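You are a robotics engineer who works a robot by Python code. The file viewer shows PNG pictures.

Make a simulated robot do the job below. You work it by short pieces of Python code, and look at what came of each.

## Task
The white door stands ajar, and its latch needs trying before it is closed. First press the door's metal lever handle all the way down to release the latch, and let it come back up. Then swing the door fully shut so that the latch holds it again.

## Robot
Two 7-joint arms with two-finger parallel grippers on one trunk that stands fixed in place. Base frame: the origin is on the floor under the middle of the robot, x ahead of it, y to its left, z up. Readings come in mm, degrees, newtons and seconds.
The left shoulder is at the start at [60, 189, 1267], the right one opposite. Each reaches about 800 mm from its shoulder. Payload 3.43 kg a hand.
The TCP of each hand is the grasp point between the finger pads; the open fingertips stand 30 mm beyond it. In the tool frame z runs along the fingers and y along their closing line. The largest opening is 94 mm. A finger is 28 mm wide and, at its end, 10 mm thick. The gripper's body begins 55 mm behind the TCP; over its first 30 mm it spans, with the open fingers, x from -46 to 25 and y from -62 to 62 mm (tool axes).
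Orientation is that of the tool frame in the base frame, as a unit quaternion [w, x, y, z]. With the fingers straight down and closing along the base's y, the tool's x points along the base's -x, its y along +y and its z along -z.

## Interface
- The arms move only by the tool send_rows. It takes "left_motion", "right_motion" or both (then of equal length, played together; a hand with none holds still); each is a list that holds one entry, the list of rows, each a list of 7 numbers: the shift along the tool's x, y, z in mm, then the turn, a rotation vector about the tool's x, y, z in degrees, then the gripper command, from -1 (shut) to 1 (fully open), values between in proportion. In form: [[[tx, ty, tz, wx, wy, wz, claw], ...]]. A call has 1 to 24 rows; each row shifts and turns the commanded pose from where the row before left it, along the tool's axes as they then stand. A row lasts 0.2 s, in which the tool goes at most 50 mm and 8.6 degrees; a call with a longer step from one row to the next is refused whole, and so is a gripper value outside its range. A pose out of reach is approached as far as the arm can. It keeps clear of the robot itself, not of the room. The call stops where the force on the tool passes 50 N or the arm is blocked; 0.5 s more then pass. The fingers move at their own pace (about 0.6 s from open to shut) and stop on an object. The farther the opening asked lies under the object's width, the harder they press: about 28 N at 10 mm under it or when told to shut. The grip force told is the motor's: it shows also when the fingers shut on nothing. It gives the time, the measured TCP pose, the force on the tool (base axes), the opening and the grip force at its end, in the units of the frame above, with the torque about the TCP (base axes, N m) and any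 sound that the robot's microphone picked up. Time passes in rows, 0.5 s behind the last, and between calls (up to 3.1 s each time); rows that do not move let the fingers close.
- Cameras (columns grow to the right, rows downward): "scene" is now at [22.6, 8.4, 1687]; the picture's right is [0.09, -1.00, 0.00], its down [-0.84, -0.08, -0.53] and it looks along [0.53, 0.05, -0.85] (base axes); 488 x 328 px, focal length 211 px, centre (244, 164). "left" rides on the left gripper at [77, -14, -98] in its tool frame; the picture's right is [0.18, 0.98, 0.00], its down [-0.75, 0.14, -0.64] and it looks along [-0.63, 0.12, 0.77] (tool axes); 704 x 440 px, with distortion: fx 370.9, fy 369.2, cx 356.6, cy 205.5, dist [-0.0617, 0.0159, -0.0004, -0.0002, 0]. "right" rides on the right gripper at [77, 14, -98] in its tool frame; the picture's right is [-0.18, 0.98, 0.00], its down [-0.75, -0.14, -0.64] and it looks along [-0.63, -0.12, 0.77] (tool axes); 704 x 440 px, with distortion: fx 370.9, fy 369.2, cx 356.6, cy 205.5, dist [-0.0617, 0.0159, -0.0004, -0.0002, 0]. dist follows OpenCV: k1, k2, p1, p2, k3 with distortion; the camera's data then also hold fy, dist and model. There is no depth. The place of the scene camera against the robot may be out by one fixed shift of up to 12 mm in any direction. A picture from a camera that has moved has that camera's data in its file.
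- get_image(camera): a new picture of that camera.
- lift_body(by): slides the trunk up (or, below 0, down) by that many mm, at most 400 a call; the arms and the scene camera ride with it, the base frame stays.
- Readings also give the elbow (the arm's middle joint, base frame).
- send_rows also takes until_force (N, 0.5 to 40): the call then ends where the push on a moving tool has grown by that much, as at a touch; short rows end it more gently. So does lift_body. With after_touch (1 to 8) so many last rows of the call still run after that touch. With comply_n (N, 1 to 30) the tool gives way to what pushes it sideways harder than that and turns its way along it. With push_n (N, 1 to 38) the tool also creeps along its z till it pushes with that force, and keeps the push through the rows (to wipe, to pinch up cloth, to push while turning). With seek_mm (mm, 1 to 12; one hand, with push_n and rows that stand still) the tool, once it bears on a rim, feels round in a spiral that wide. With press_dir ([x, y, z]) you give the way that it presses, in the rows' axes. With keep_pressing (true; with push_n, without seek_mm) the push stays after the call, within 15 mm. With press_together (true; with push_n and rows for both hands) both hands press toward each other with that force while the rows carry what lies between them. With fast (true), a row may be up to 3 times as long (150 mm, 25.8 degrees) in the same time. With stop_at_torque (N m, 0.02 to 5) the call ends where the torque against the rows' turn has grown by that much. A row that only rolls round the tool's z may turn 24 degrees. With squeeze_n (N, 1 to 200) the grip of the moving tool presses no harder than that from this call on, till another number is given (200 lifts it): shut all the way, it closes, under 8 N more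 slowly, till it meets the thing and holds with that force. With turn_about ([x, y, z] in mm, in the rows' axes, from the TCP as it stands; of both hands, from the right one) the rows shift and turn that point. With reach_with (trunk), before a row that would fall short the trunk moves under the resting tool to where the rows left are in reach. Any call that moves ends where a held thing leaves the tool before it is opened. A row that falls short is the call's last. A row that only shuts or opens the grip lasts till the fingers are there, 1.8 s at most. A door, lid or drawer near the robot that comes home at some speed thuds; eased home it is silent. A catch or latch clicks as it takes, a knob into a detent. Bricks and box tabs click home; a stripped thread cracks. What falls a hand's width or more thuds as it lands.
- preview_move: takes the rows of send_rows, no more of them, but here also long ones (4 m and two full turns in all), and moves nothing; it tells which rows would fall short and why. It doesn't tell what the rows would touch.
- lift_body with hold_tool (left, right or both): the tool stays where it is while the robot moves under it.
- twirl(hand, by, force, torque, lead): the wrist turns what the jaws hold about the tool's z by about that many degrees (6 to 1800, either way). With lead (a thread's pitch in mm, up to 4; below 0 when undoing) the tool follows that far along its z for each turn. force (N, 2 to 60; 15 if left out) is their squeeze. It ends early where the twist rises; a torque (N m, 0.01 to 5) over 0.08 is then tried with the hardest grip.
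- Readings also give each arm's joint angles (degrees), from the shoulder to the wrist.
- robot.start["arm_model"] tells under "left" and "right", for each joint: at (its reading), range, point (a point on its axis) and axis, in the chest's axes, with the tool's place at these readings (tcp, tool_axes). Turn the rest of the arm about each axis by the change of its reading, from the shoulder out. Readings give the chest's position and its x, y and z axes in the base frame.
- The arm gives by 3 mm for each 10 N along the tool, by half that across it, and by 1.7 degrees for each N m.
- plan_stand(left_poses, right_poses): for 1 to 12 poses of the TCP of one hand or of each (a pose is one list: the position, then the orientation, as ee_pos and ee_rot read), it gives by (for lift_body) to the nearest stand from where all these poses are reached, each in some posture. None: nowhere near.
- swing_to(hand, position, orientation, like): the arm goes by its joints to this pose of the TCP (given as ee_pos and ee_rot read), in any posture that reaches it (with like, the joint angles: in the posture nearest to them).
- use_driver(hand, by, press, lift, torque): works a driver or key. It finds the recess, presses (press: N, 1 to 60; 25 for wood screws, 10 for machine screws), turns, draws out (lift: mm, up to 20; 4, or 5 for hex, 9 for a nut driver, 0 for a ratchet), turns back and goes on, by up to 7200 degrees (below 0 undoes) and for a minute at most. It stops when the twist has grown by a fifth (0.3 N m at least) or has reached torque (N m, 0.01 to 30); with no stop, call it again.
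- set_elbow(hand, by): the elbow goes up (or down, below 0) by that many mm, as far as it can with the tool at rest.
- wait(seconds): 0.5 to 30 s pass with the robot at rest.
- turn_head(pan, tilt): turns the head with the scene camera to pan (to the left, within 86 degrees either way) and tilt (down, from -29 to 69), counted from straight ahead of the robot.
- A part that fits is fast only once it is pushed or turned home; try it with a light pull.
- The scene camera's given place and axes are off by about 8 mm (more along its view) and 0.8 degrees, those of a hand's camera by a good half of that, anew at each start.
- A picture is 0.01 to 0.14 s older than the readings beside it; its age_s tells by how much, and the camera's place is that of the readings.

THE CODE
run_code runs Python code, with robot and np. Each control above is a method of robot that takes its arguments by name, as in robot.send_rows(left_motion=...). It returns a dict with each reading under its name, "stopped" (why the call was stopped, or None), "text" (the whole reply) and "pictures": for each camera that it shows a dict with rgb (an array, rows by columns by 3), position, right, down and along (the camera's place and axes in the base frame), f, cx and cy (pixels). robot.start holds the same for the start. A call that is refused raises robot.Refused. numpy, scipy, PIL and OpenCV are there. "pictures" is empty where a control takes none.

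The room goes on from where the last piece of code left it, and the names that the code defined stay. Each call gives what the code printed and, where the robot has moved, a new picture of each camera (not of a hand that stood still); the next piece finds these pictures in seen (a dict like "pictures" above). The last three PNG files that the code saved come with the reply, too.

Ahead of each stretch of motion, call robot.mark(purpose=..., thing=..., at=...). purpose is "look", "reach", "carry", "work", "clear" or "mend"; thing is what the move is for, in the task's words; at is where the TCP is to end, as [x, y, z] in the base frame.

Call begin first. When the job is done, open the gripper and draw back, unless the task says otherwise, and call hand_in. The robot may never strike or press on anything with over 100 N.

Request:
begin()

```text
The code runs in /workdir/runs/start0.
time: 0.0
left_ee_pos: [309.4, 274.8, 1250.9]
left_ee_rot: [-0.001, 0.0, 1.0, 0.0]
left_force: [0.4, 0.4, -0.5]
left_wrist_torque: [0.01, 0.04, 0.01]
left_gripper_width: 94.2
left_grip_force: 0.1
left_joint angles: [19.0, -3.2, 1.8, 126.7, 0.0, 54.7, -19.0]
left_elbow: [78.4, 196.7, 1586.1]
right_ee_pos: [430.2, -94.9, 1161.0]
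right_ee_rot: [-0.001, 0.0, 1.0, 0.0]
right_force: [-0.5, 1.0, 0.4]
right_wrist_torque: [0.03, 0.0, -0.01]
right_gripper_width: 93.7
right_grip_force: 0.1
right_joint angles: [-14.2, 9.3, 31.7, 90.8, 0.0, 48.2, 14.2]
right_elbow: [207.4, -148.5, 1520.7]
trunk travel left (down, up): [-839.0, 151.0]
chest position: [1.6, 1.9, 1267.2]
chest axes: [[1.0, -0.0002, -0.001], [0.0002, 1.0, -0.0004], [0.001, 0.0004, 1.0]]
head pan, tilt: [5.4, 57.7]
at 0 s; pictures: scene, right, left
```

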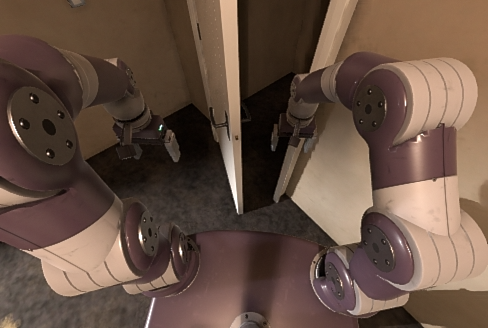

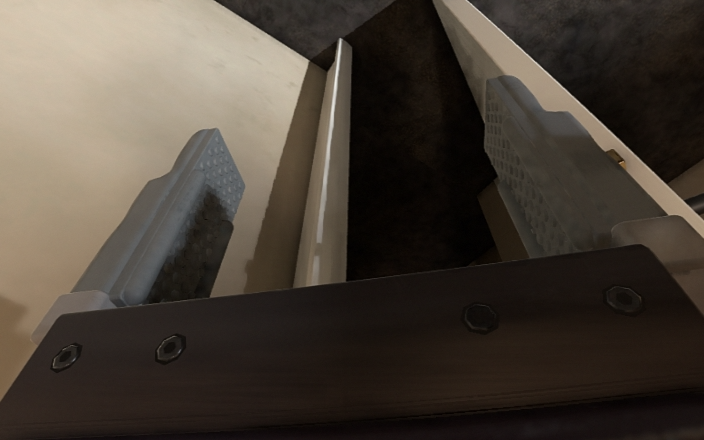

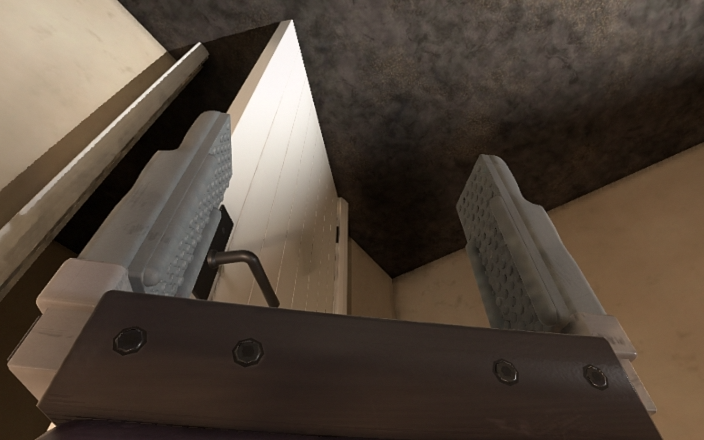

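```python
from PIL import Image
import cv2, json
S=robot.start
print(S.keys())
for k,p in S['pictures'].items():
    print(k,{a:b for a,b in p.items() if a!='rgb'})
print(S['arm_model'])
P0=S['pictures']
def save(p,name,crop=None,s=3):
    im=p['rgb'] if isinstance(p,dict) else p
    if crop: im=im[crop[1]:crop[3],crop[0]:crop[2]]
    im=cv2.resize(np.ascontiguousarray(im),None,fx=s,fy=s,interpolation=cv2.INTER_CUBIC)
    Image.fromarray(im).save(name)
save(P0['scene'],'a.png',s=3)
save(P0['left'],'b.png',s=2)
save(P0['right'],'c.png',s=2)
```

```text
dict_keys(['stopped', 'text', 'time', 'left_ee_pos', 'left_ee_rot', 'left_force', 'left_wrist_torque', 'left_gripper_width', 'left_grip_force', 'left_joint angles', 'left_elbow', 'right_ee_pos', 'right_ee_rot', 'right_force', 'right_wrist_torque', 'right_gripper_width', 'right_grip_force', 'right_joint angles', 'right_elbow', 'trunk travel left (down, up)', 'chest position', 'chest axes', 'head pan, tilt', 'pictures', 'arm_model'])
scene {'position': array([  22.6,    8.4, 1687. ]), 'right': array([ 9.400e-02, -9.956e-01,  3.000e-04]), 'down': array([-0.8417, -0.0797, -0.534 ]), 'along': array([ 0.5316,  0.0499, -0.8455]), 'f': 211.0, 'cx': 244.0, 'cy': 164.0, 'age_s': 0.037}
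right {'position': array([ 354.5,  -81.1, 1258.3]), 'right': array([ 0.184 ,  0.9829, -0.0013]), 'down': array([ 0.7544, -0.1403,  0.6413]), 'along': array([ 0.6302, -0.1189, -0.7673]), 'f': 370.9, 'cx': 356.6, 'cy': 205.5, 'fy': 369.2, 'dist': array([-0.0617,  0.0159, -0.0004, -0.0002,  0.    ]), 'model': 'radial', 'age_s': 0.026}
left {'position': array([ 232.6,  260.4, 1349. ]), 'right': array([-1.838e-01,  9.830e-01,  3.000e-04]), 'down': array([0.7553, 0.141 , 0.6401]), 'along': array([ 0.6291,  0.118 , -0.7683]), 'f': 370.9, 'cx': 356.6, 'cy': 205.5, 'fy': 369.2, 'dist': array([-0.0617,  0.0159, -0.0004, -0.0002,  0.    ]), 'model': 'radial', 'age_s': 0.014}
{'left': {'at': [19.01, -3.19, 1.84, 126.69, -0.01, 54.66, -19.02], 'range': [[-129.0, 129.0], [-18.0, 155.0], [-26.0, 95.0], [2.0, 147.0], [-164.0, 164.0], [-115.0, 55.0], [-172.0, 172.0]], 'point': [[58.9, 188.3, -99.5], [58.8, 188.3, 0.5], [50.3, 185.4, 159.0], [79.4, 195.4, 318.6], [165.1, 224.9, 296.9], [307.0, 273.8, 190.7], [307.1, 273.9, 120.7]], 'axis': [[-0.001, -0.0004, 1.0], [-0.3257, 0.9455, 0.0001], [-0.3257, 0.9455, 0.0001], [-0.3257, 0.9455, 0.0001], [-0.7717, -0.2659, 0.5777], [-0.3257, 0.9455, 0.0002], [-0.0009, -0.0005, 1.0]], 'slides': [False, False, False, False, False, False, False], 'tcp': [307.2, 273.9, -14.3], 'tool_axes': [[-1.0, 0.0002, -0.0009], [0.0002, 1.0, 0.0005], [0.0009, 0.0005, -1.0]]}, 'right': {'at': [-14.22, 9.27, 31.72, 90.78, 0.0, 48.24, 14.23], 'range': [[-129.0, 129.0], [-18.0, 155.0], [-26.0, 95.0], [2.0, 147.0], [-164.0, 164.0], [-115.0, 55.0], [-172.0, 172.0]], 'point': [[58.9, -189.3, -99.6], [58.8, -189.4, 0.4], [83.4, -183.1, 157.1], [209.6, -151.2, 254.3], [294.6, -129.6, 222.7], [427.7, -95.9, 100.3], [427.8, -95.9, 30.3]], 'axis': [[0.001, 0.0004, -1.0], [-0.2456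, 0.9694, 0.0002], [-0.2456, 0.9694, 0.0002], [-0.2456, 0.9694, 0.0002], [0.7237, 0.1835, -0.6652], [-0.2456, 0.9694, 0.0002], [0.001, 0.0004, -1.0]], 'slides': [False, False, False, False, False, False, False], 'tcp': [427.9, -95.8, -104.7], 'tool_axes': [[-1.0, 0.0002, -0.001], [0.0001, 1.0, 0.0004], [0.001, 0.0004, -1.0]]}}
at 0 s; pictures: a.png, b.png, c.png
```

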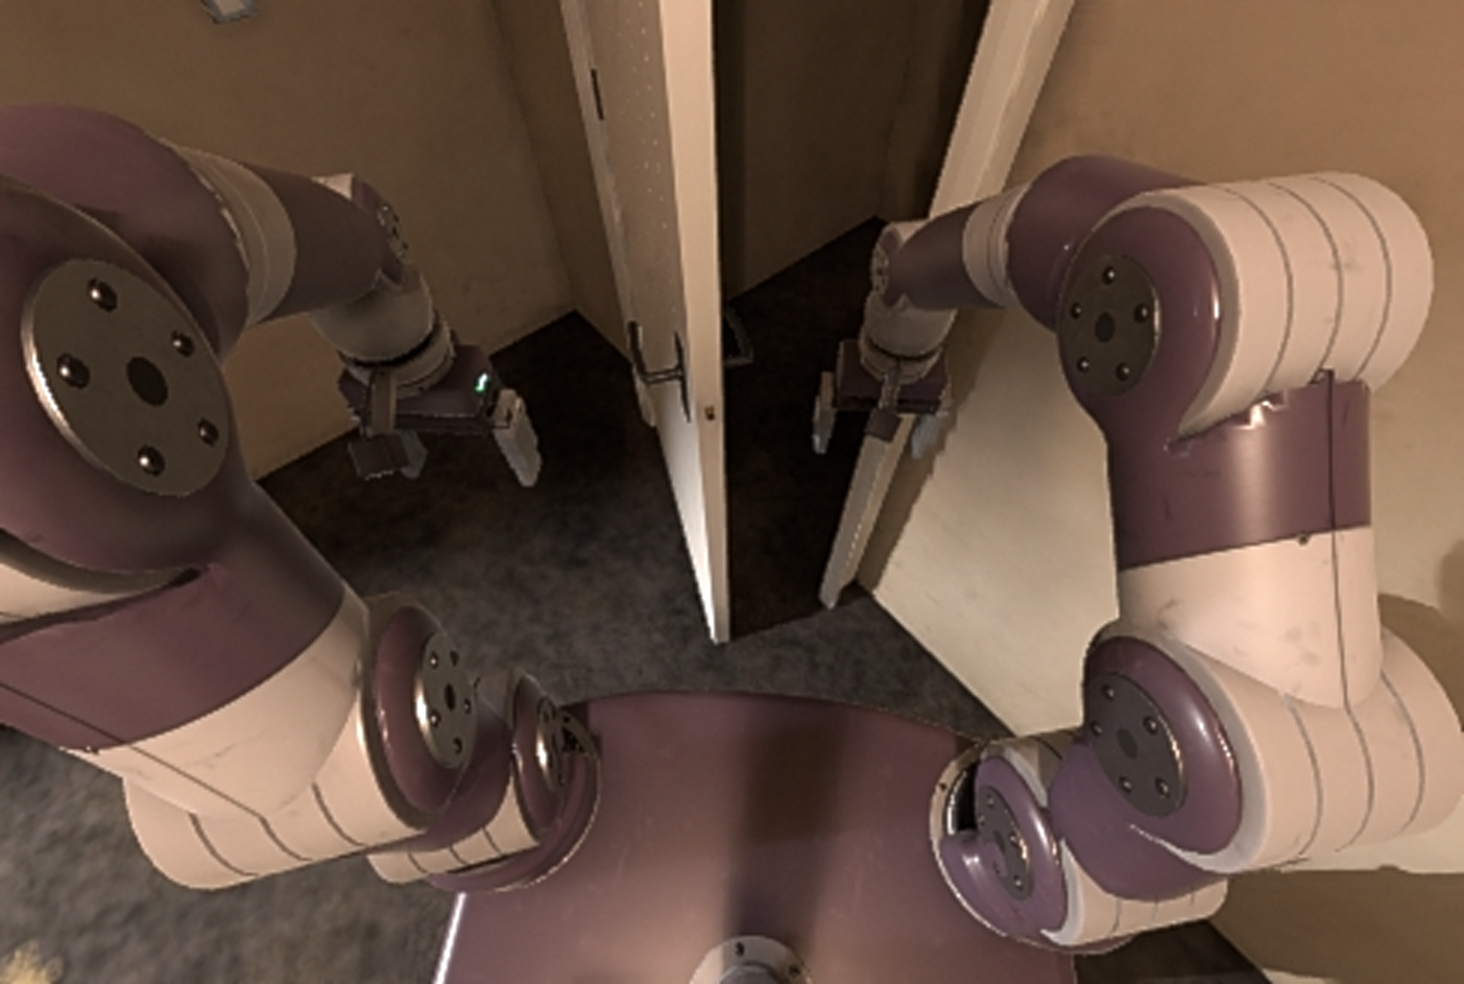

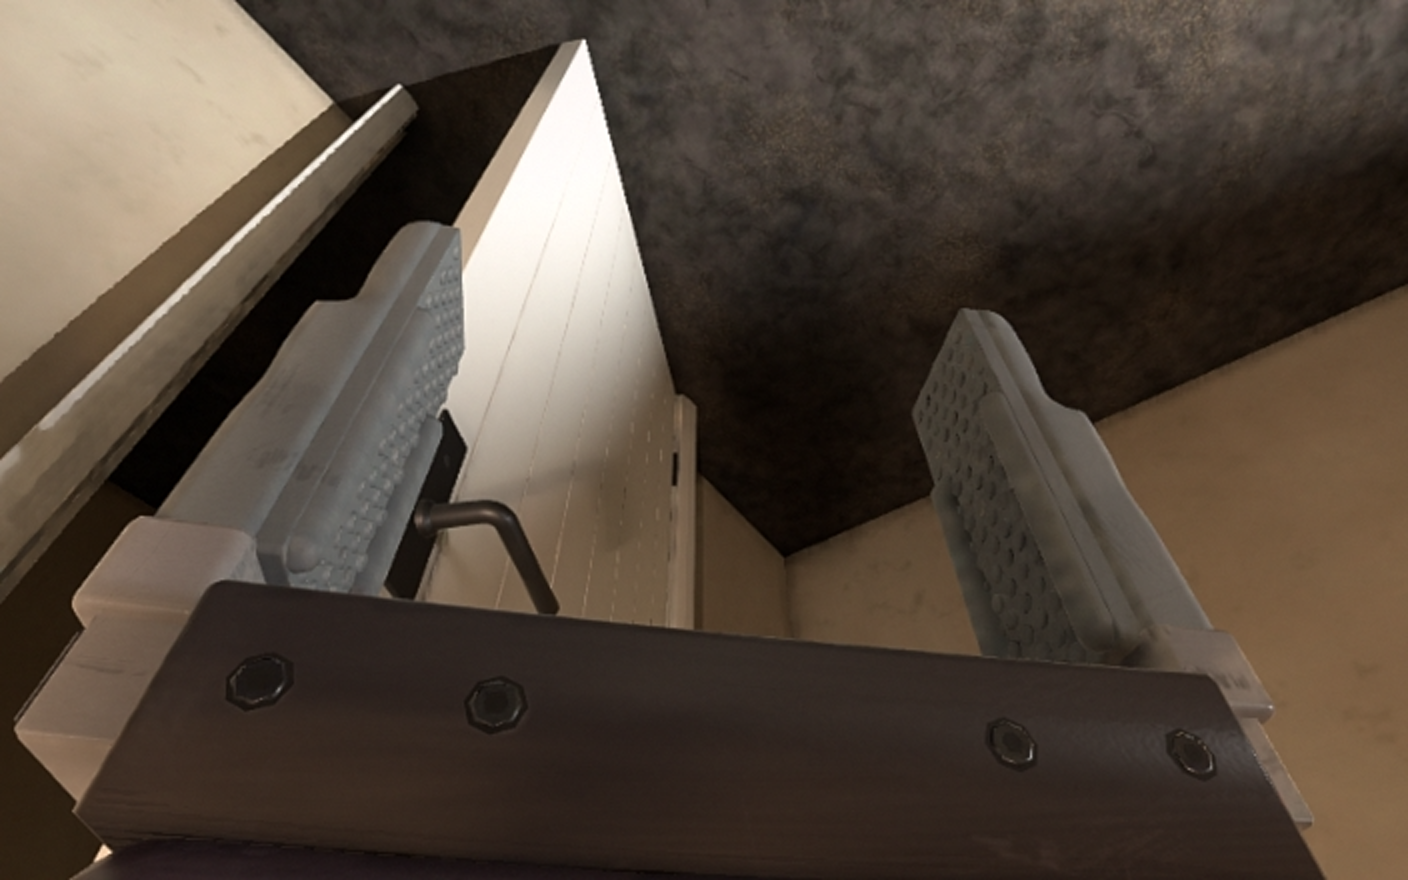

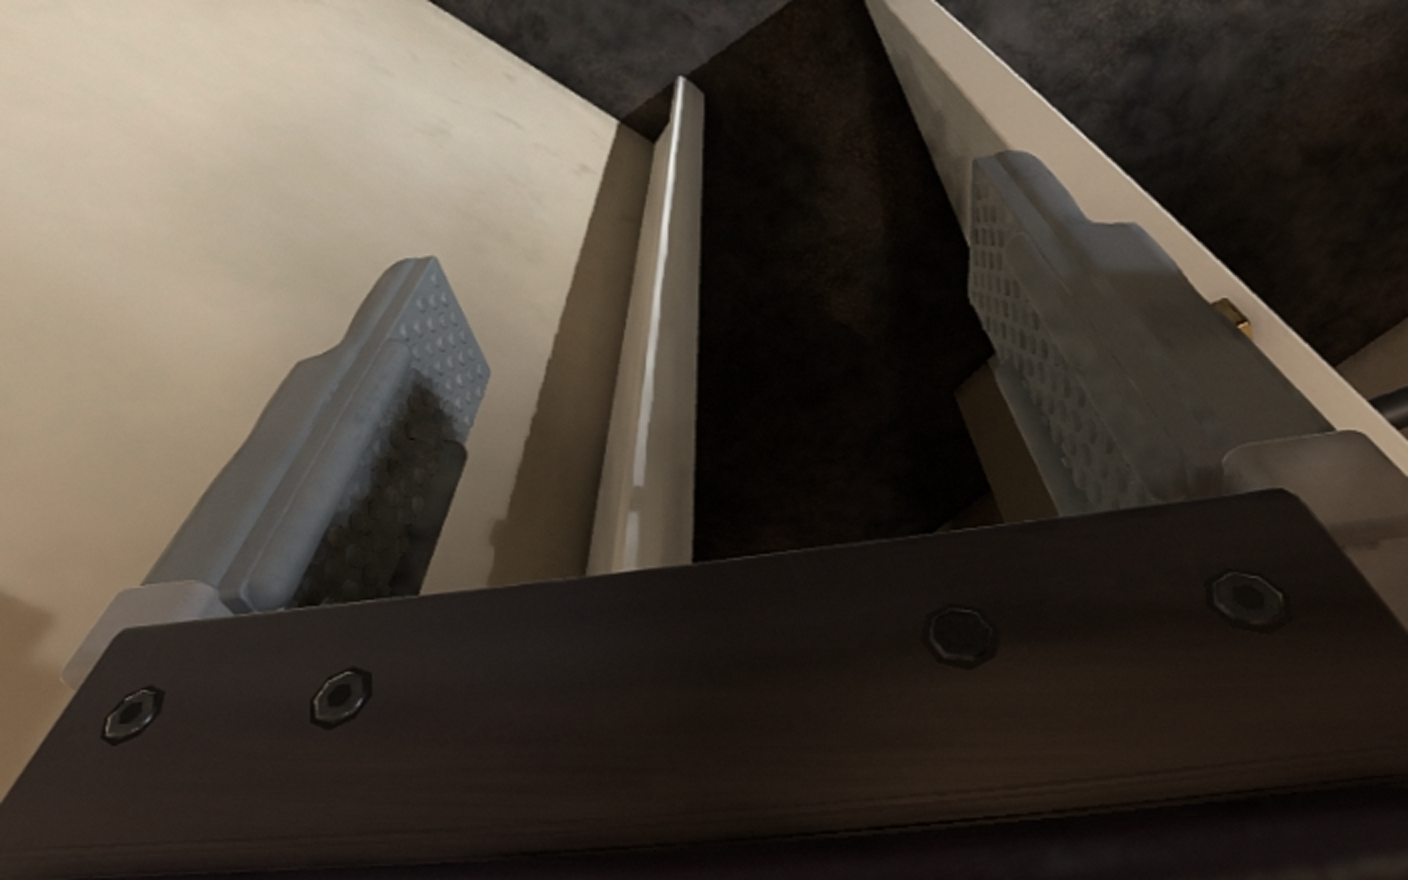

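```python
def ray(p,u,v):
    if 'dist' in p:
        K=np.array([[p['f'],0,p['cx']],[0,p['fy'],p['cy']],[0,0,1]])
        x,y=cv2.undistortPoints(np.array([[[u,v]]],float),K,np.array(p['dist']))[0,0]
    else:
        x,y=(u-p['cx'])/p['f'],(v-p['cy'])/p['f']
    d=np.array(p['along'])+x*np.array(p['right'])+y*np.array(p['down'])
    return np.array(p['position'],float),d/np.linalg.norm(d)
def atz(p,u,v,z=0):
    o,d=ray(p,u,v); return o+d*(z-o[2])/d[2]
def tri(*obs):
    A=np.zeros((3,3));b=np.zeros(3);R=[ray(*o) for o in obs]
    for o,d in R:
        M=np.eye(3)-np.outer(d,d);A+=M;b+=M@o
    x=np.linalg.solve(A,b)
    return x.round(1),[round(np.linalg.norm(np.cross(x-o,d)),1) for o,d in R]
def proj(p,X):
    X=np.array(X,float)-p['position'];x=X@p['right'];y=X@p['down'];z=X@p['along']
    if 'dist' in p:
        K=np.array([[p['f'],0,p['cx']],[0,p['fy'],p['cy']],[0,0,1]])
        return cv2.projectPoints(np.array([[x,y,z]]),np.zeros(3),np.zeros(3),K,np.array(p['dist']))[0][0,0]
    return np.array([p['cx']+p['f']*x/z,p['cy']+p['f']*y/z])
sc,L,R=P0['scene'],P0['left'],P0['right']
print('door foot', atz(sc,716/3,643/3,10),atz(sc,729/3,641/3,10),atz(L,585/2,40/2,10),atz(L,562/2,43/2,10))
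print('jamb foot',atz(sc,832/3,607/3),atz(sc,820/3,597/3),atz(L,400/2,85/2),atz(L,418/2,108/2),atz(R,681/2,76/2),atz(R,704/2,95/2))
print('wall foot',atz(sc,870/3,592/3),atz(sc,1010/3,730/3),atz(R,617/2,119/2),atz(R,430/2,0),atz(R,655/2,141/2))
print('hinge foot',atz(sc,655/3,426/3),atz(L,677/2,394/2),atz(L,697/2,405/2))
print('corner',atz(sc,577/3,310/3),atz(L,786/2,556/2),atz(L,700/2,475/2))
print('lever elbow',tri((sc,642/3,379/3),(L,503/2,515/2)))
print('lever root',tri((sc,681/3,373/3),(L,425/2,517/2)))
print('lever tip',tri((sc,633/3,325/3),(L,549/2,610/2)))
print('latch',tri((sc,710/3,412/3),(R,1232/2,315/2)))
save(sc,'a.png',crop=(180,70,300,230),s=8)
save(L,'b.png',crop=(170,180,370,330),s=6)
```

```text
door foot [588.73999068 105.02024911  10.        ] [597.65261738  70.3174333   10.        ] [569.73380578 105.60501703  10.        ] [581.25012535  67.86196096  10.        ]
jamb foot [ 7.27020125e+02 -2.09731396e+02 -2.27373675e-13] [ 754.17571724 -175.33715097    0.        ] [ 702.05172271 -211.12314823    0.        ] [ 737.72405686 -181.63824543    0.        ] [ 681.33820518 -196.80929678    0.        ] [ 717.83393274 -166.0285819     0.        ]
wall foot [ 783.04773949 -317.71840439    0.        ] [ 436.09008026 -664.5521747     0.        ] [ 7.29321135e+02 -3.16698394e+02 -2.27373675e-13] [ 4.96103579e+02 -5.51703893e+02  2.27373675e-13] [ 777.77013411 -262.78558853    0.        ]
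hinge foot [ 1.32102294e+03  3.91391189e+02 -2.27373675e-13] [1301.87302602  375.43913049    0.        ] [1326.04945579  426.75434847    0.        ]
corner [1852.32914989  780.19344998    0.        ] [1828.73135525  769.95775695    0.        ] [1553.36659046  473.74406433    0.        ]
lever elbow (array([ 617.2,  191.3, 1019.1]), [np.float64(0.5), np.float64(0.5)])
lever root (array([ 635.4,  138.4, 1015.4]), [np.float64(1.6), np.float64(1.6)])
lever tip (array([ 729.6,  225. , 1012.1]), [np.float64(0.6), np.float64(0.6)])
latch (array([ 545.1,   86.9, 1029.8]), [np.float64(10.6), np.float64(10.6)])
at 0 s; pictures: a.png, b.png
```

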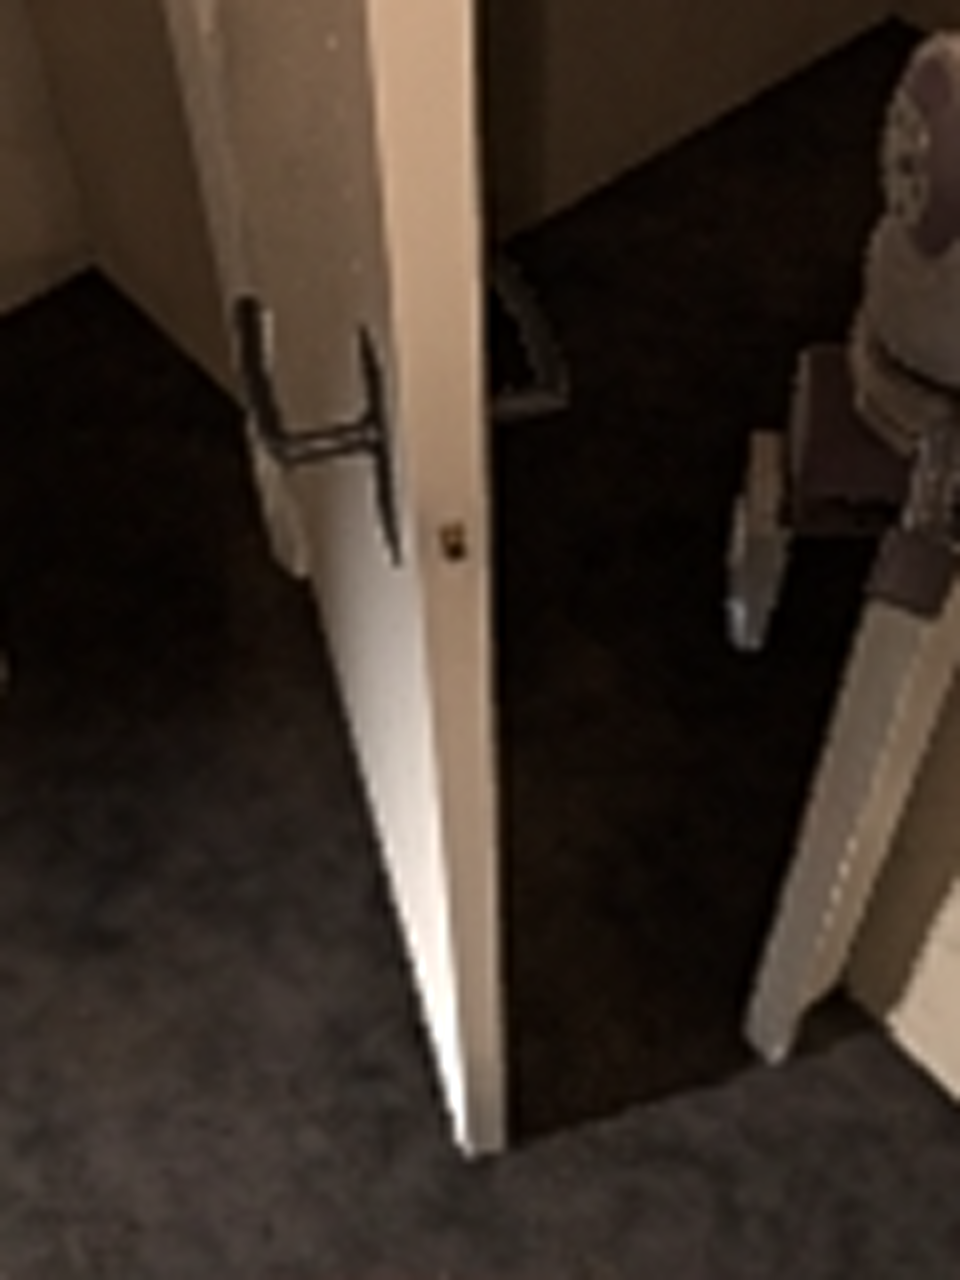

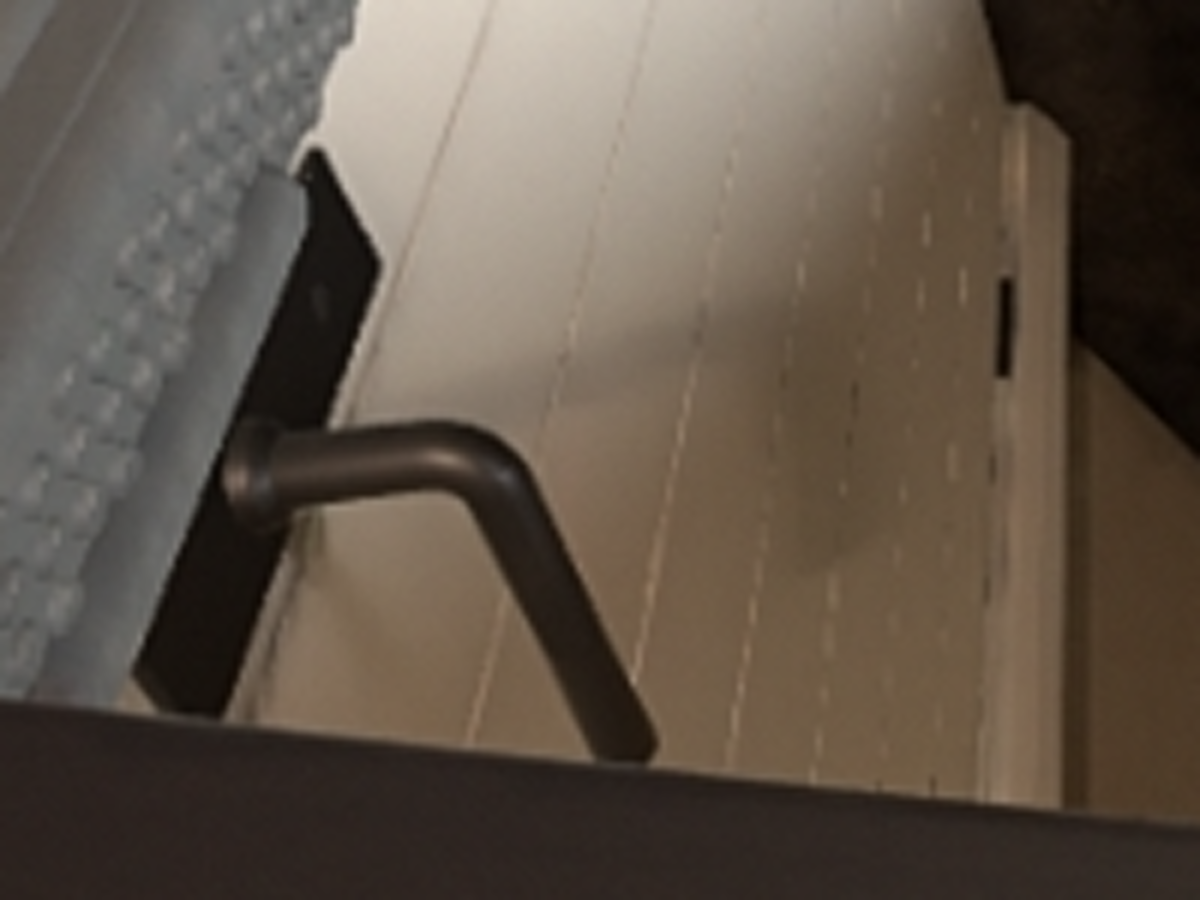

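```python
from scipy.spatial.transform import Rotation as Rot
from scipy.optimize import least_squares
Z=np.array([0,0,1.])
def q2R(q): return Rot.from_quat([q[1],q[2],q[3],q[0]]).as_matrix()
def R2q(M):
    x,y,z,w=Rot.from_matrix(M).as_quat(); return [float(w),float(x),float(y),float(z)]
def rv(a,deg): a=np.array(a,float); return Rot.from_rotvec(a/np.linalg.norm(a)*np.radians(deg)).as_matrix()
AM=S['arm_model']['left']
def fk(q):
    Rm=np.eye(3);t=np.zeros(3);pts=[]
    for i in range(7):
        p=np.array(AM['point'][i]);Ri=rv(AM['axis'][i],q[i]-AM['at'][i])
        pts.append(Rm@p+t)
        t=Rm@(p-Ri@p)+t;Rm=Rm@Ri
    return Rm@np.array(AM['tcp'])+t,Rm@np.array(AM['tool_axes']).T,pts
lo,hi=np.array(AM['range']).T
def ik(p,M,cz,q0):
    def f(q):
        a,B,_=fk(q)
        return np.r_[a+[1.6,1.9,cz]-p,Rot.from_matrix(B@M.T).as_rotvec()*300,(q-q0)*0.01]
    r=least_squares(f,np.clip(q0,lo+.1,hi-.1),bounds=(lo,hi))
    return r.x,np.linalg.norm(r.fun[:6])
H=np.array([1302,380,0.]);ang=20.5
d=np.array([np.cos(np.radians(ang)),np.sin(np.radians(ang)),0]);n=np.cross(Z,d)
Pv=np.array([614,192,1016.])
def gripR(a,roll=0):
    z=np.cos(np.radians(a))*d-np.sin(np.radians(a))*n
    y=Z.copy();x=np.cross(y,z)
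    return rv(d,roll)@np.c_[x,y,z]
for a in (60,70):
  for roll in (0,15):
    M=gripR(a,roll);G=Pv+70*d
    Rd=rv(n,45);Rc=rv(Z,25)
    poses=[(G-90*M[:,2],M),(G,M),(Pv+Rd@(G-Pv),Rd@M),(H+Rc@(G-H),Rc@M)]
    print(a,roll,M[:,2].round(2),M[:,0].round(2),[p.round() for p,_ in poses])
    print(robot.plan_stand(left_poses=[list(map(float,p))+R2q(m) for p,m in poses])['text'])
    for cz in (1100,1020,950):
        q=np.array([20,50,30,50,-60,-70,0.])
        for p,m in poses:
            q,e=ik(p,m,cz,q);print('   ',cz,q.round(),round(e,1))
```

```text
60 0 [ 0.77 -0.64  0.  ] [0.64 0.77 0.  ] [array([ 610.,  274., 1016.]), array([ 680.,  217., 1016.]), array([660., 209., 967.]), array([ 807.,  -31., 1016.])]
by: None
    1100 [ 29.  36.  49.  58. -72. -77. -55.] 0.0
    1100 [ 19.  46.  41.  49. -66. -68. -50.] 0.0
    1100 [ 19.  48.  30.  56. -89. -59.   0.] 0.0
    1100 [-17.  80.   4.  33.   6. -28. -95.] 0.0
    1020 [ 29.  26.  45.  64. -74. -75. -47.] 0.0
    1020 [ 19.  36.  39.  55. -69. -66. -44.] 0.0
    1020 [ 19.  39.  28.  60. -94. -59.   9.] 0.0
    1020 [-17.  70.   4.  39.   7. -23. -97.] 0.0
    950 [ 29.  20.  40.  66. -77. -73. -39.] 0.0
    950 [ 19.  30.  34.  57. -72. -63. -35.] 0.0
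    950 [ 19.  34.  23.  61. -99. -60.  19.] 0.0
    950 [ -17.   66.   -2.   41.   11.  -15. -100.] 0.0
60 15 [ 0.76 -0.61 -0.22] [0.64 0.76 0.13] [array([ 611.,  271., 1036.]), array([ 680.,  217., 1016.]), array([660., 209., 967.]), array([ 807.,  -31., 1016.])]
by: None
    1100 [ 28.  27.  46.  63. -82. -64. -53.] 0.0
    1100 [ 18.  40.  40.  53. -77. -57. -50.] 0.0
    1100 [  18.   53.   23.   50. -109.  -61.   11.] 0.0
    1100 [ -18.   75.   20.   10. -111.    4.   14.] 0.0
    1020 [ 28.  20.  41.  67. -86. -63. -43.] 0.0
    1020 [ 18.  32.  36.  57. -82. -55. -40.] 0.0
    1020 [  18.   46.   20.   52. -113.  -64.   20.] 0.0
    1020 [ -18.   68.    4.   33. -113.    4.   16.] 0.0
    950 [ 28.  16.  34.  67. -91. -63. -32.] 0.0
    950 [ 18.  28.  30.  57. -88. -55. -29.] 0.0
    950 [  18.   43.   15.   50. -117.  -68.   29.] 0.0
    950 [-18.  72. -10.  32. -22.  10. -75.] 0.1
70 0 [ 0.65 -0.76  0.  ] [0.76 0.65 0.  ] [array([ 621.,  285., 1016.]), array([ 680.,  217., 1016.]), array([660., 209., 967.]), array([ 807.,  -31., 1016.])]
by: None
    1100 [ 30.  48.  40.  47. -83. -83. -45.] 0.0
    1100 [ 21.  54.  34.  41. -77. -75. -41.] 0.0
    1100 [ 21.  57.  27.  48. -91. -70.   4.] 0.0
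    1100 [-14.  84.  18.   2. -38. -18. -54.] 0.0
    1020 [ 30.  38.  38.  52. -84. -82. -38.] 0.0
    1020 [ 21.  44.  33.  46. -79. -73. -35.] 0.0
    1020 [ 21.  47.  26.  52. -94. -70.  11.] 0.0
    1020 [-14.  71.  26.   2. -53. -14. -38.] 0.0
    950 [ 30.  32.  34.  53. -85. -81. -30.] 0.0
    950 [ 21.  39.  29.  47. -81. -72. -27.] 0.0
    950 [ 21.  41.  23.  53. -96. -71.  19.] 0.0
    950 [-14.  67.  21.   2. -88. -11.  -2.] 0.0
70 15 [ 0.64 -0.73 -0.24] [0.76 0.64 0.09] [array([ 622.,  282., 1038.]), array([ 680.,  217., 1016.]), array([660., 209., 967.]), array([ 807.,  -31., 1016.])]
by: None
    1100 [ 29.  38.  38.  52. -94. -72. -42.] 0.0
    1100 [ 20.  48.  33.  45. -89. -65. -39.] 0.0
    1100 [  20.   64.   17.   40. -109.  -74.   14.] 0.0
    1100 [ -14.   78.   17.    7. -105.  -10.    8.] 0.0
    1020 [ 29.  32.  33.  55. -97. -73. -32.] 0.0
    1020 [ 20.  41.  30.  48. -93. -65. -30.] 0.0
    1020 [  20.   56.   16.   42. -111.  -76.   21.] 0.0
    1020 [ -14.   68.   10.   22. -113.  -10.   16.] 0.0
    950 [  29.   29.   28.   53. -100.  -74.  -22.] 0.0
    950 [ 20.  37.  25.  47. -97. -66. -20.] 0.0
    950 [  20.   53.   12.   40. -113.  -80.   30.] 0.0
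    950 [ -14.   75.   -9.   22. -149.  -19.   52.] 0.0
at 0 s; pictures: scene
```

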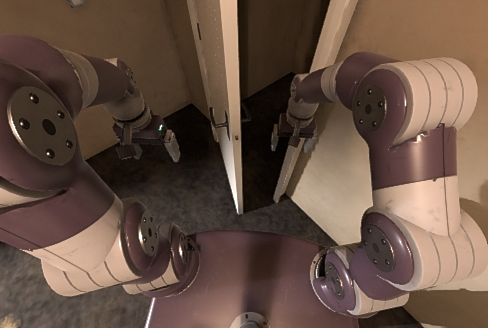

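```python
def PS(poses): return robot.plan_stand(left_poses=[list(map(float,p))+R2q(m) for p,m in poses])['text']
for a in (55,65,75):
  for roll in (0,):
   for r in (50,70):
    M=gripR(a,roll);G=Pv+r*d
    Rd=rv(n,45)
    poses=[(G-90*M[:,2],M),(G,M),(Pv+Rd@(G-Pv),Rd@M)]+[(H+rv(Z,c)@(G-H),rv(Z,c)@M) for c in (15,20,22,24,26)]
    print(a,roll,r,[PS([p]) for p in poses])
```

```text
55 0 50 ['by: 0.0', 'by: -100.0', 'by: -200.0', 'by: -200.0', 'by: -200.0', 'by: -200.0', 'by: -200.0', 'by: None']
55 0 70 ['by: -100.0', 'by: -200.0', 'by: -200.0', 'by: -200.0', 'by: -200.0', 'by: -200.0', 'by: None', 'by: None']
65 0 50 ['by: -100.0', 'by: -200.0', 'by: -200.0', 'by: -200.0', 'by: -200.0', 'by: -200.0', 'by: -200.0', 'by: None']
65 0 70 ['by: -200.0', 'by: -200.0', 'by: -200.0', 'by: -200.0', 'by: -200.0', 'by: -200.0', 'by: None', 'by: None']
75 0 50 ['by: -200.0', 'by: -200.0', 'by: -200.0', 'by: -200.0', 'by: -200.0', 'by: -200.0', 'by: None', 'by: None']
75 0 70 ['by: -200.0', 'by: -200.0', 'by: -200.0', 'by: -200.0', 'by: -200.0', 'by: -200.0', 'by: None', 'by: None']
at 0 s; pictures: scene
```

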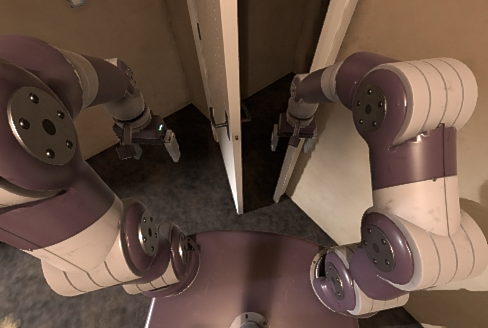

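```python
robot.mark(purpose="reach",thing="door's lever handle",at=[605,285,1016])
r=robot.lift_body(by=-220)
print(r['text'])
```

```text
time: 3.3
left_ee_pos: [310.3, 274.3, 1032.7]
left_ee_rot: [-0.001, 0.0, 1.0, -0.001]
left_force: [0.3, -0.6, 0.0]
left_wrist_torque: [0.02, 0.01, 0.0]
left_gripper_width: 94.2
left_grip_force: 0.0
left_joint angles: [19.0, -3.1, 1.9, 126.6, 0.0, 54.7, -19.0]
left_elbow: [80.2, 196.1, 1367.1]
right_ee_pos: [431.0, -93.6, 941.2]
right_ee_rot: [-0.001, 0.0, 1.0, -0.001]
right_force: [-0.4, 0.6, 0.7]
right_wrist_torque: [-0.03, -0.01, 0.0]
right_gripper_width: 93.7
right_grip_force: 0.0
right_joint angles: [-14.3, 9.1, 32.2, 90.4, 0.0, 48.4, 14.3]
right_elbow: [209.8, -147.4, 1300.2]
trunk travel left (down, up): [-619.0, 371.0]
chest position: [1.5, 0.4, 1047.3]
chest axes: [[1.0, 0.0, -0.001], [0.0, 1.0, -0.0005], [0.001, 0.0005, 1.0]]
head pan, tilt: [5.4, 57.7]
at 3 s; pictures: scene, right, left
```

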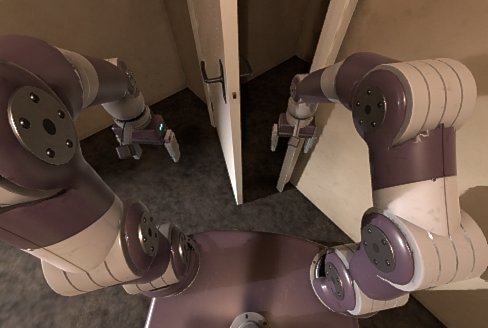

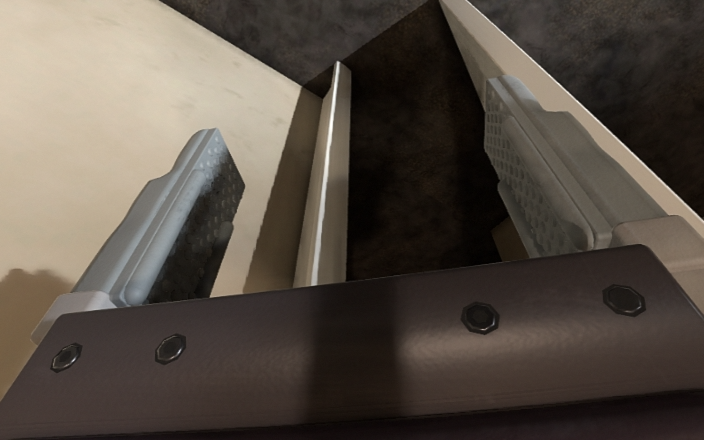

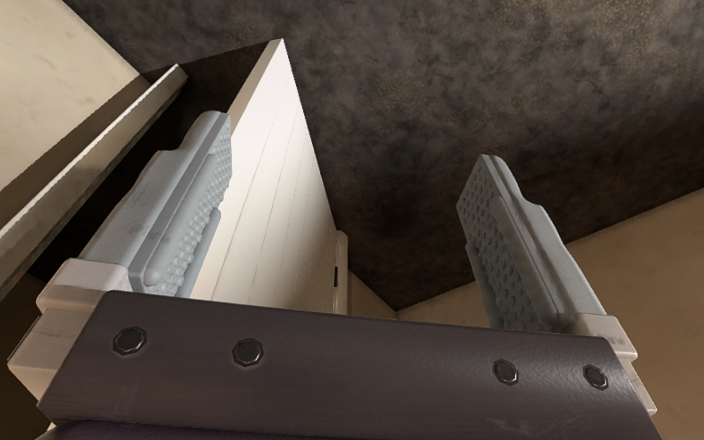

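```python
P1=dict(seen)
def avg(cam,k=6):
    ps=[robot.get_image(camera=cam)['pictures'][cam] for _ in range(k)]
    p=dict(ps[-1]);p['rgb']=np.mean([q['rgb'] for q in ps],0).round().astype(np.uint8);return p
def gam(p,g=0.6): return ((p['rgb']/255.)**g*255).astype(np.uint8)
save(gam(P1['scene']),'a.png',crop=(180,30,300,130),s=10)
save(gam(P1['left']),'b.png',crop=(120,20,320,120),s=7)
save(gam(P1['left']),'c.png',crop=(300,200,420,320),s=8)
for k,p in P1.items(): print(k,p['position'],p['along'])
```

```text
scene [  22.5    8.4 1467.6] [ 0.5316  0.05   -0.8455]
right [ 353.3  -80.9 1039.1] [ 0.6301 -0.1203 -0.7671]
left [ 233.1  260.  1130.5] [ 0.6295  0.1183 -0.768 ]
at 3 s; pictures: a.png, b.png, c.png
```

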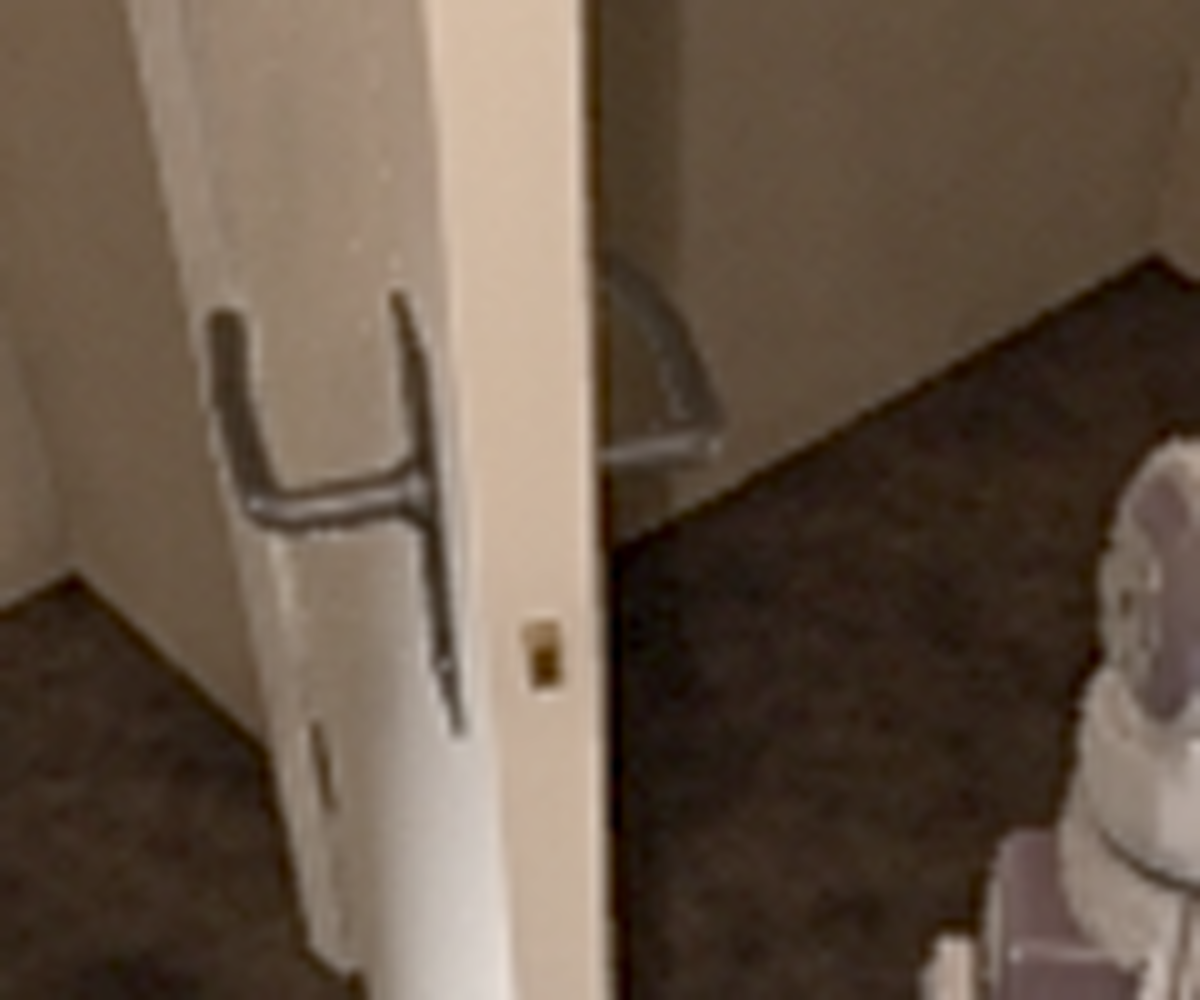

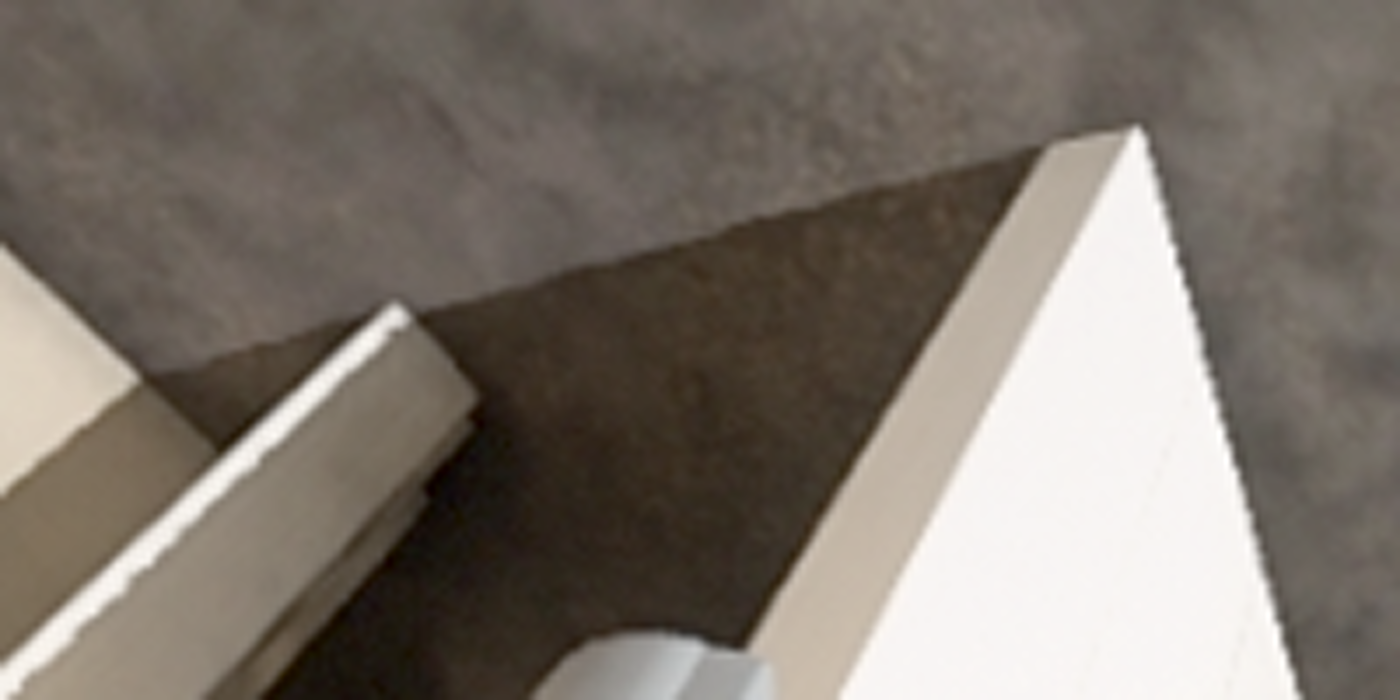

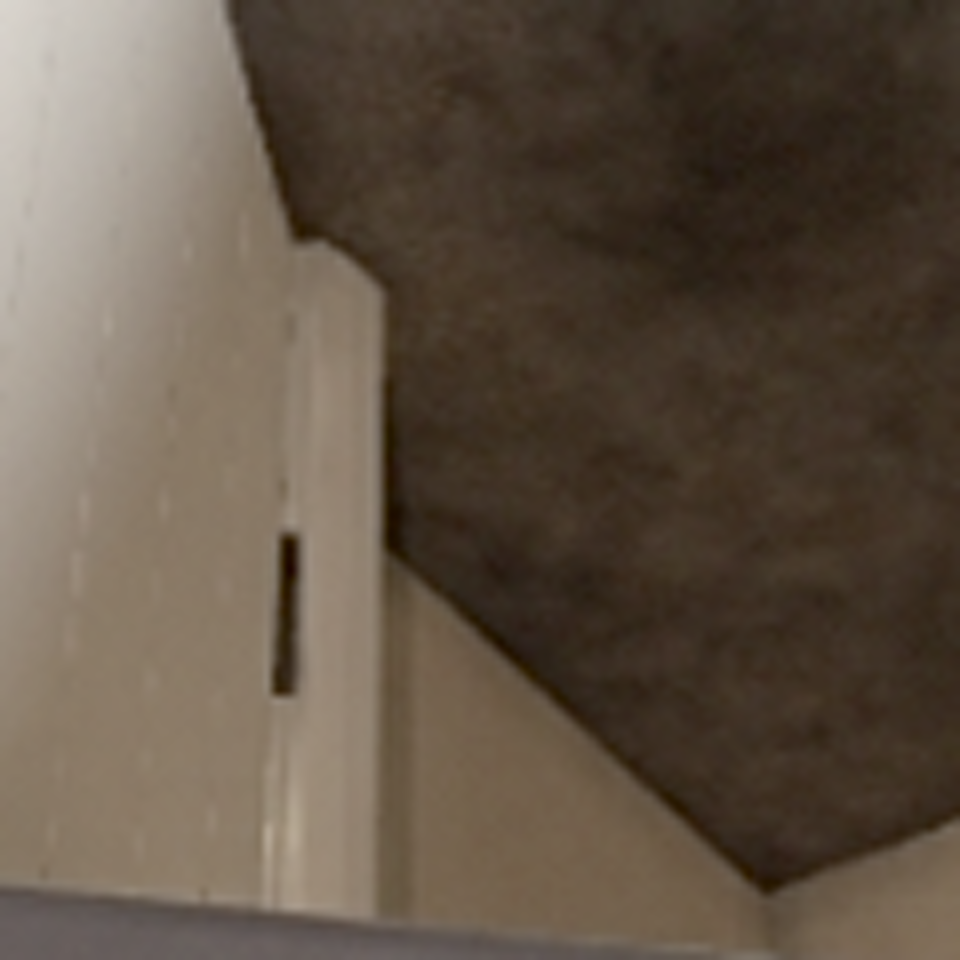

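```python
def cp(x,y,c,s): return (c[0]+(x+.5)/s-.5,c[1]+(y+.5)/s-.5)
L1,sc1=P1['left'],P1['scene']
e=atz(L1,*cp(1139,123,(120,20),7),8);h=atz(L1,*cp(297,240,(300,200),8),8)
print('door',e,h,np.degrees(np.arctan2(*(h-e)[[1,0]])),np.linalg.norm(h-e))
c1=atz(L1,*cp(398,302,(120,20),7));c2=atz(L1,*cp(480,398,(120,20),7));c3=atz(L1,*cp(325,238,(300,200),8));c4=atz(L1,*cp(386,288,(300,200),8))
print('casing',c1,c2,c3,c4,np.degrees(np.arctan2(*(c4-c1)[[1,0]])))
print('jamb',atz(L1,*cp(474,425,(120,20),7)),atz(L1,*cp(430,497,(120,20),7)))
print('elbow',tri((sc,*cp(280,450,(180,70),8)),(sc1,*cp(262,510,(180,30),10)),(L,*cp(485,465,(170,180),6))))
print('root',tri((sc,*cp(378,436,(180,70),8)),(sc1,*cp(420,490,(180,30),10)),(L,*cp(250,475,(170,180),6))))
print('tip',tri((sc,*cp(247,305,(180,70),8)),(sc1,*cp(226,320,(180,30),10)),(L,*cp(626,750,(170,180),6))))
print('hinge',tri((L,*cp(1006,280,(170,180),6)),(L1,*cp(290,535,(300,200),8))),tri((L,*cp(1003,378,(170,180),6)),(L1,*cp(285,694,(300,200),8))))
for xy in [(250,475),(350,463),(440,455),(485,465),(510,510),(560,610),(626,750)]: print(atz(L,*cp(*xy,(170,180),6),1016).round(1))
```

```text
door [568.51077275 104.94920315   8.        ] [1297.47248897  375.550663      8.        ] 20.365676834206848 777.5669320261751
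casing [ 701.38857325 -211.30415133    0.        ] [ 739.52855538 -179.25391828    0.        ] [1300.90043379  390.59235169    0.        ] [1331.2815639   428.28516966    0.        ] 45.43761775701336
jamb [ 752.78311557 -183.06987918    0.        ] [ 791.19543786 -206.37610144    0.        ]
elbow (array([ 616. ,  190.2, 1022.2]), [np.float64(2.3), np.float64(2.0), np.float64(2.4)])
root (array([ 628.2,  139.3, 1024.2]), [np.float64(2.3), np.float64(1.9), np.float64(3.2)])
tip (array([ 722.4,  225.3, 1020.3]), [np.float64(2.2), np.float64(1.8), np.float64(4.0)])
hinge (array([1272.3,  376. ,  231. ]), [np.float64(1.7), np.float64(1.7)]) (array([1287.6,  379.4,  309.9]), [np.float64(1.6), np.float64(1.6)])
[ 633.2  136.7 1016. ]
[ 624.7  159.3 1016. ]
[ 618.1  179.2 1016. ]
[ 619.5  189.1 1016. ]
[ 633.8  194.7 1016. ]
[ 668.   206.6 1016. ]
[ 721.9  224.2 1016. ]
at 3 s; pictures: none, as the robot has not moved
```

```python
ang=20.3
d=np.array([np.cos(np.radians(ang)),np.sin(np.radians(ang)),0]);n=np.cross(Z,d)
Pv=np.array([613,188,1018.]);H=np.array([1297,380,0.])
M=gripR(62,0);G=Pv+55*d;pre=G-80*M[:,2]
q1,e=ik(pre,M,1047.3,np.array([28,28,45,62,-73,-76,-49.]));print(pre,q1.round(),e)
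q0=np.array(r['left_joint angles'])
for s in np.linspace(0,1,11):
    a,B,_=fk(q0+(q1-q0)*s);a=a+[1.5,.4,1047.3];tip=a+30*B[:,2]
    print(a.round(),'tip off lever line',round((tip-Pv)@n),'along',round((tip-Pv)@d))
for a_ in (54,58,62,66,70):
  for rr in (45,55,65):
    Mx=gripR(a_);Gx=Pv+rr*d
    out=[]
    for c in (24,25,26,27):
        p=H+rv(Z,c)@(Gx-H);m=rv(Z,c)@Mx
        out.append((round(np.linalg.norm(p-205*m[:,2]-[60.3,188.7,1047.8])),PS([(p,m)])))
    print(a_,rr,out)
```

```text
[ 604.85283682  260.29988921 1018.        ] [ 28.  28.  47.  64. -74. -77. -50.] 8.128405914136595e-05
[ 309.  274. 1033.] tip off lever line 186 along -255
[ 367.  318. 1027.] tip off lever line 210 along -180
[ 425.  354. 1028.] tip off lever line 224 along -107
[ 481.  378. 1033.] tip off lever line 227 along -41
[ 532.  389. 1039.] tip off lever line 218 along 16
[ 576.  386. 1044.] tip off lever line 197 along 59
[ 610.  372. 1046.] tip off lever line 167 along 88
[ 631.  349. 1045.] tip off lever line 133 along 98
[ 637.  319. 1039.] tip off lever line 97 along 92
[ 628.  288. 1030.] tip off lever line 66 along 68
[ 605.  259. 1018.] tip off lever line 43 along 31
54 45 [(557, 'by: 0.0'), (568, 'by: None'), (579, 'by: None'), (590, 'by: None')]
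54 55 [(561, 'by: 0.0'), (572, 'by: None'), (582, 'by: None'), (594, 'by: None')]
54 65 [(565, 'by: None'), (576, 'by: None'), (586, 'by: None'), (597, 'by: None')]
58 45 [(555, 'by: 0.0'), (565, 'by: None'), (576, 'by: None'), (587, 'by: None')]
58 55 [(559, 'by: 0.0'), (569, 'by: None'), (580, 'by: None'), (590, 'by: None')]
58 65 [(564, 'by: 0.0'), (574, 'by: None'), (584, 'by: None'), (594, 'by: None')]
62 45 [(554, 'by: 0.0'), (564, 'by: 0.0'), (574, 'by: None'), (585, 'by: None')]
62 55 [(559, 'by: 0.0'), (568, 'by: None'), (578, 'by: None'), (588, 'by: None')]
62 65 [(564, 'by: 0.0'), (573, 'by: None'), (583, 'by: None'), (592, 'by: None')]
66 45 [(555, 'by: 0.0'), (564, 'by: None'), (574, 'by: None'), (584, 'by: None')]
66 55 [(560, 'by: 0.0'), (569, 'by: None'), (578, 'by: None'), (588, 'by: None')]
66 65 [(565, 'by: None'), (574, 'by: None'), (583, 'by: None'), (592, 'by: None')]
70 45 [(557, 'by: 0.0'), (566, 'by: None'), (575, 'by: None'), (584, 'by: None')]
70 55 [(562, 'by: 0.0'), (570, 'by: None'), (579, 'by: None'), (589, 'by: None')]
70 65 [(567, 'by: None'), (575, 'by: None'), (584, 'by: None'), (593, 'by: None')]
at 3 s; pictures: scene
```

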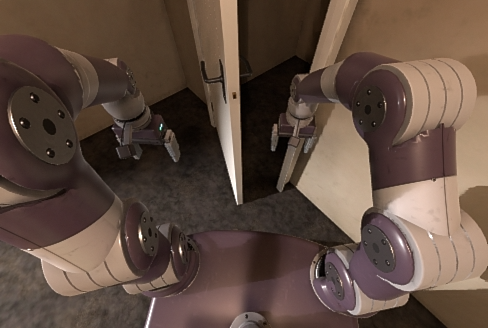

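```python
pre=G-90*M[:,2]
q1,e=ik(pre,M,1047.3,q1)
robot.mark(purpose="reach",thing="door's lever handle",at=[float(v) for v in pre.round()])
r=robot.swing_to(hand='left',position=[float(v) for v in pre],orientation=R2q(M),like=[float(v) for v in q1])
print(r['text'])
```

```text
time: 6.8
left_ee_pos: [597.7, 268.0, 1017.3]
left_ee_rot: [0.646, 0.644, 0.29, 0.29]
left_force: [-0.3, -0.4, -0.1]
left_wrist_torque: [0.0, 0.03, -0.02]
left_gripper_width: 94.2
left_grip_force: 0.1
left_joint angles: [29.2, 34.5, 29.0, 79.5, -74.3, -78.8, -54.6]
left_elbow: [274.6, 309.1, 1217.2]
right_ee_pos: [430.9, -93.7, 941.2]
right_ee_rot: [-0.001, 0.0, 1.0, -0.001]
right_force: [0.2, 0.4, 0.1]
right_wrist_torque: [0.02, 0.03, 0.01]
right_gripper_width: 93.7
right_grip_force: 0.0
right_joint angles: [-14.2, 10.8, 27.8, 93.3, 0.0, 48.1, 14.3]
right_elbow: [212.2, -150.2, 1299.7]
trunk travel left (down, up): [-619.0, 371.0]
chest position: [1.8, 1.5, 1044.6]
chest axes: [[1.0, 0.0, -0.0017], [0.0, 1.0, -0.0008], [0.0017, 0.0008, 1.0]]
head pan, tilt: [5.4, 57.7]
at 7 s; pictures: scene, left
```

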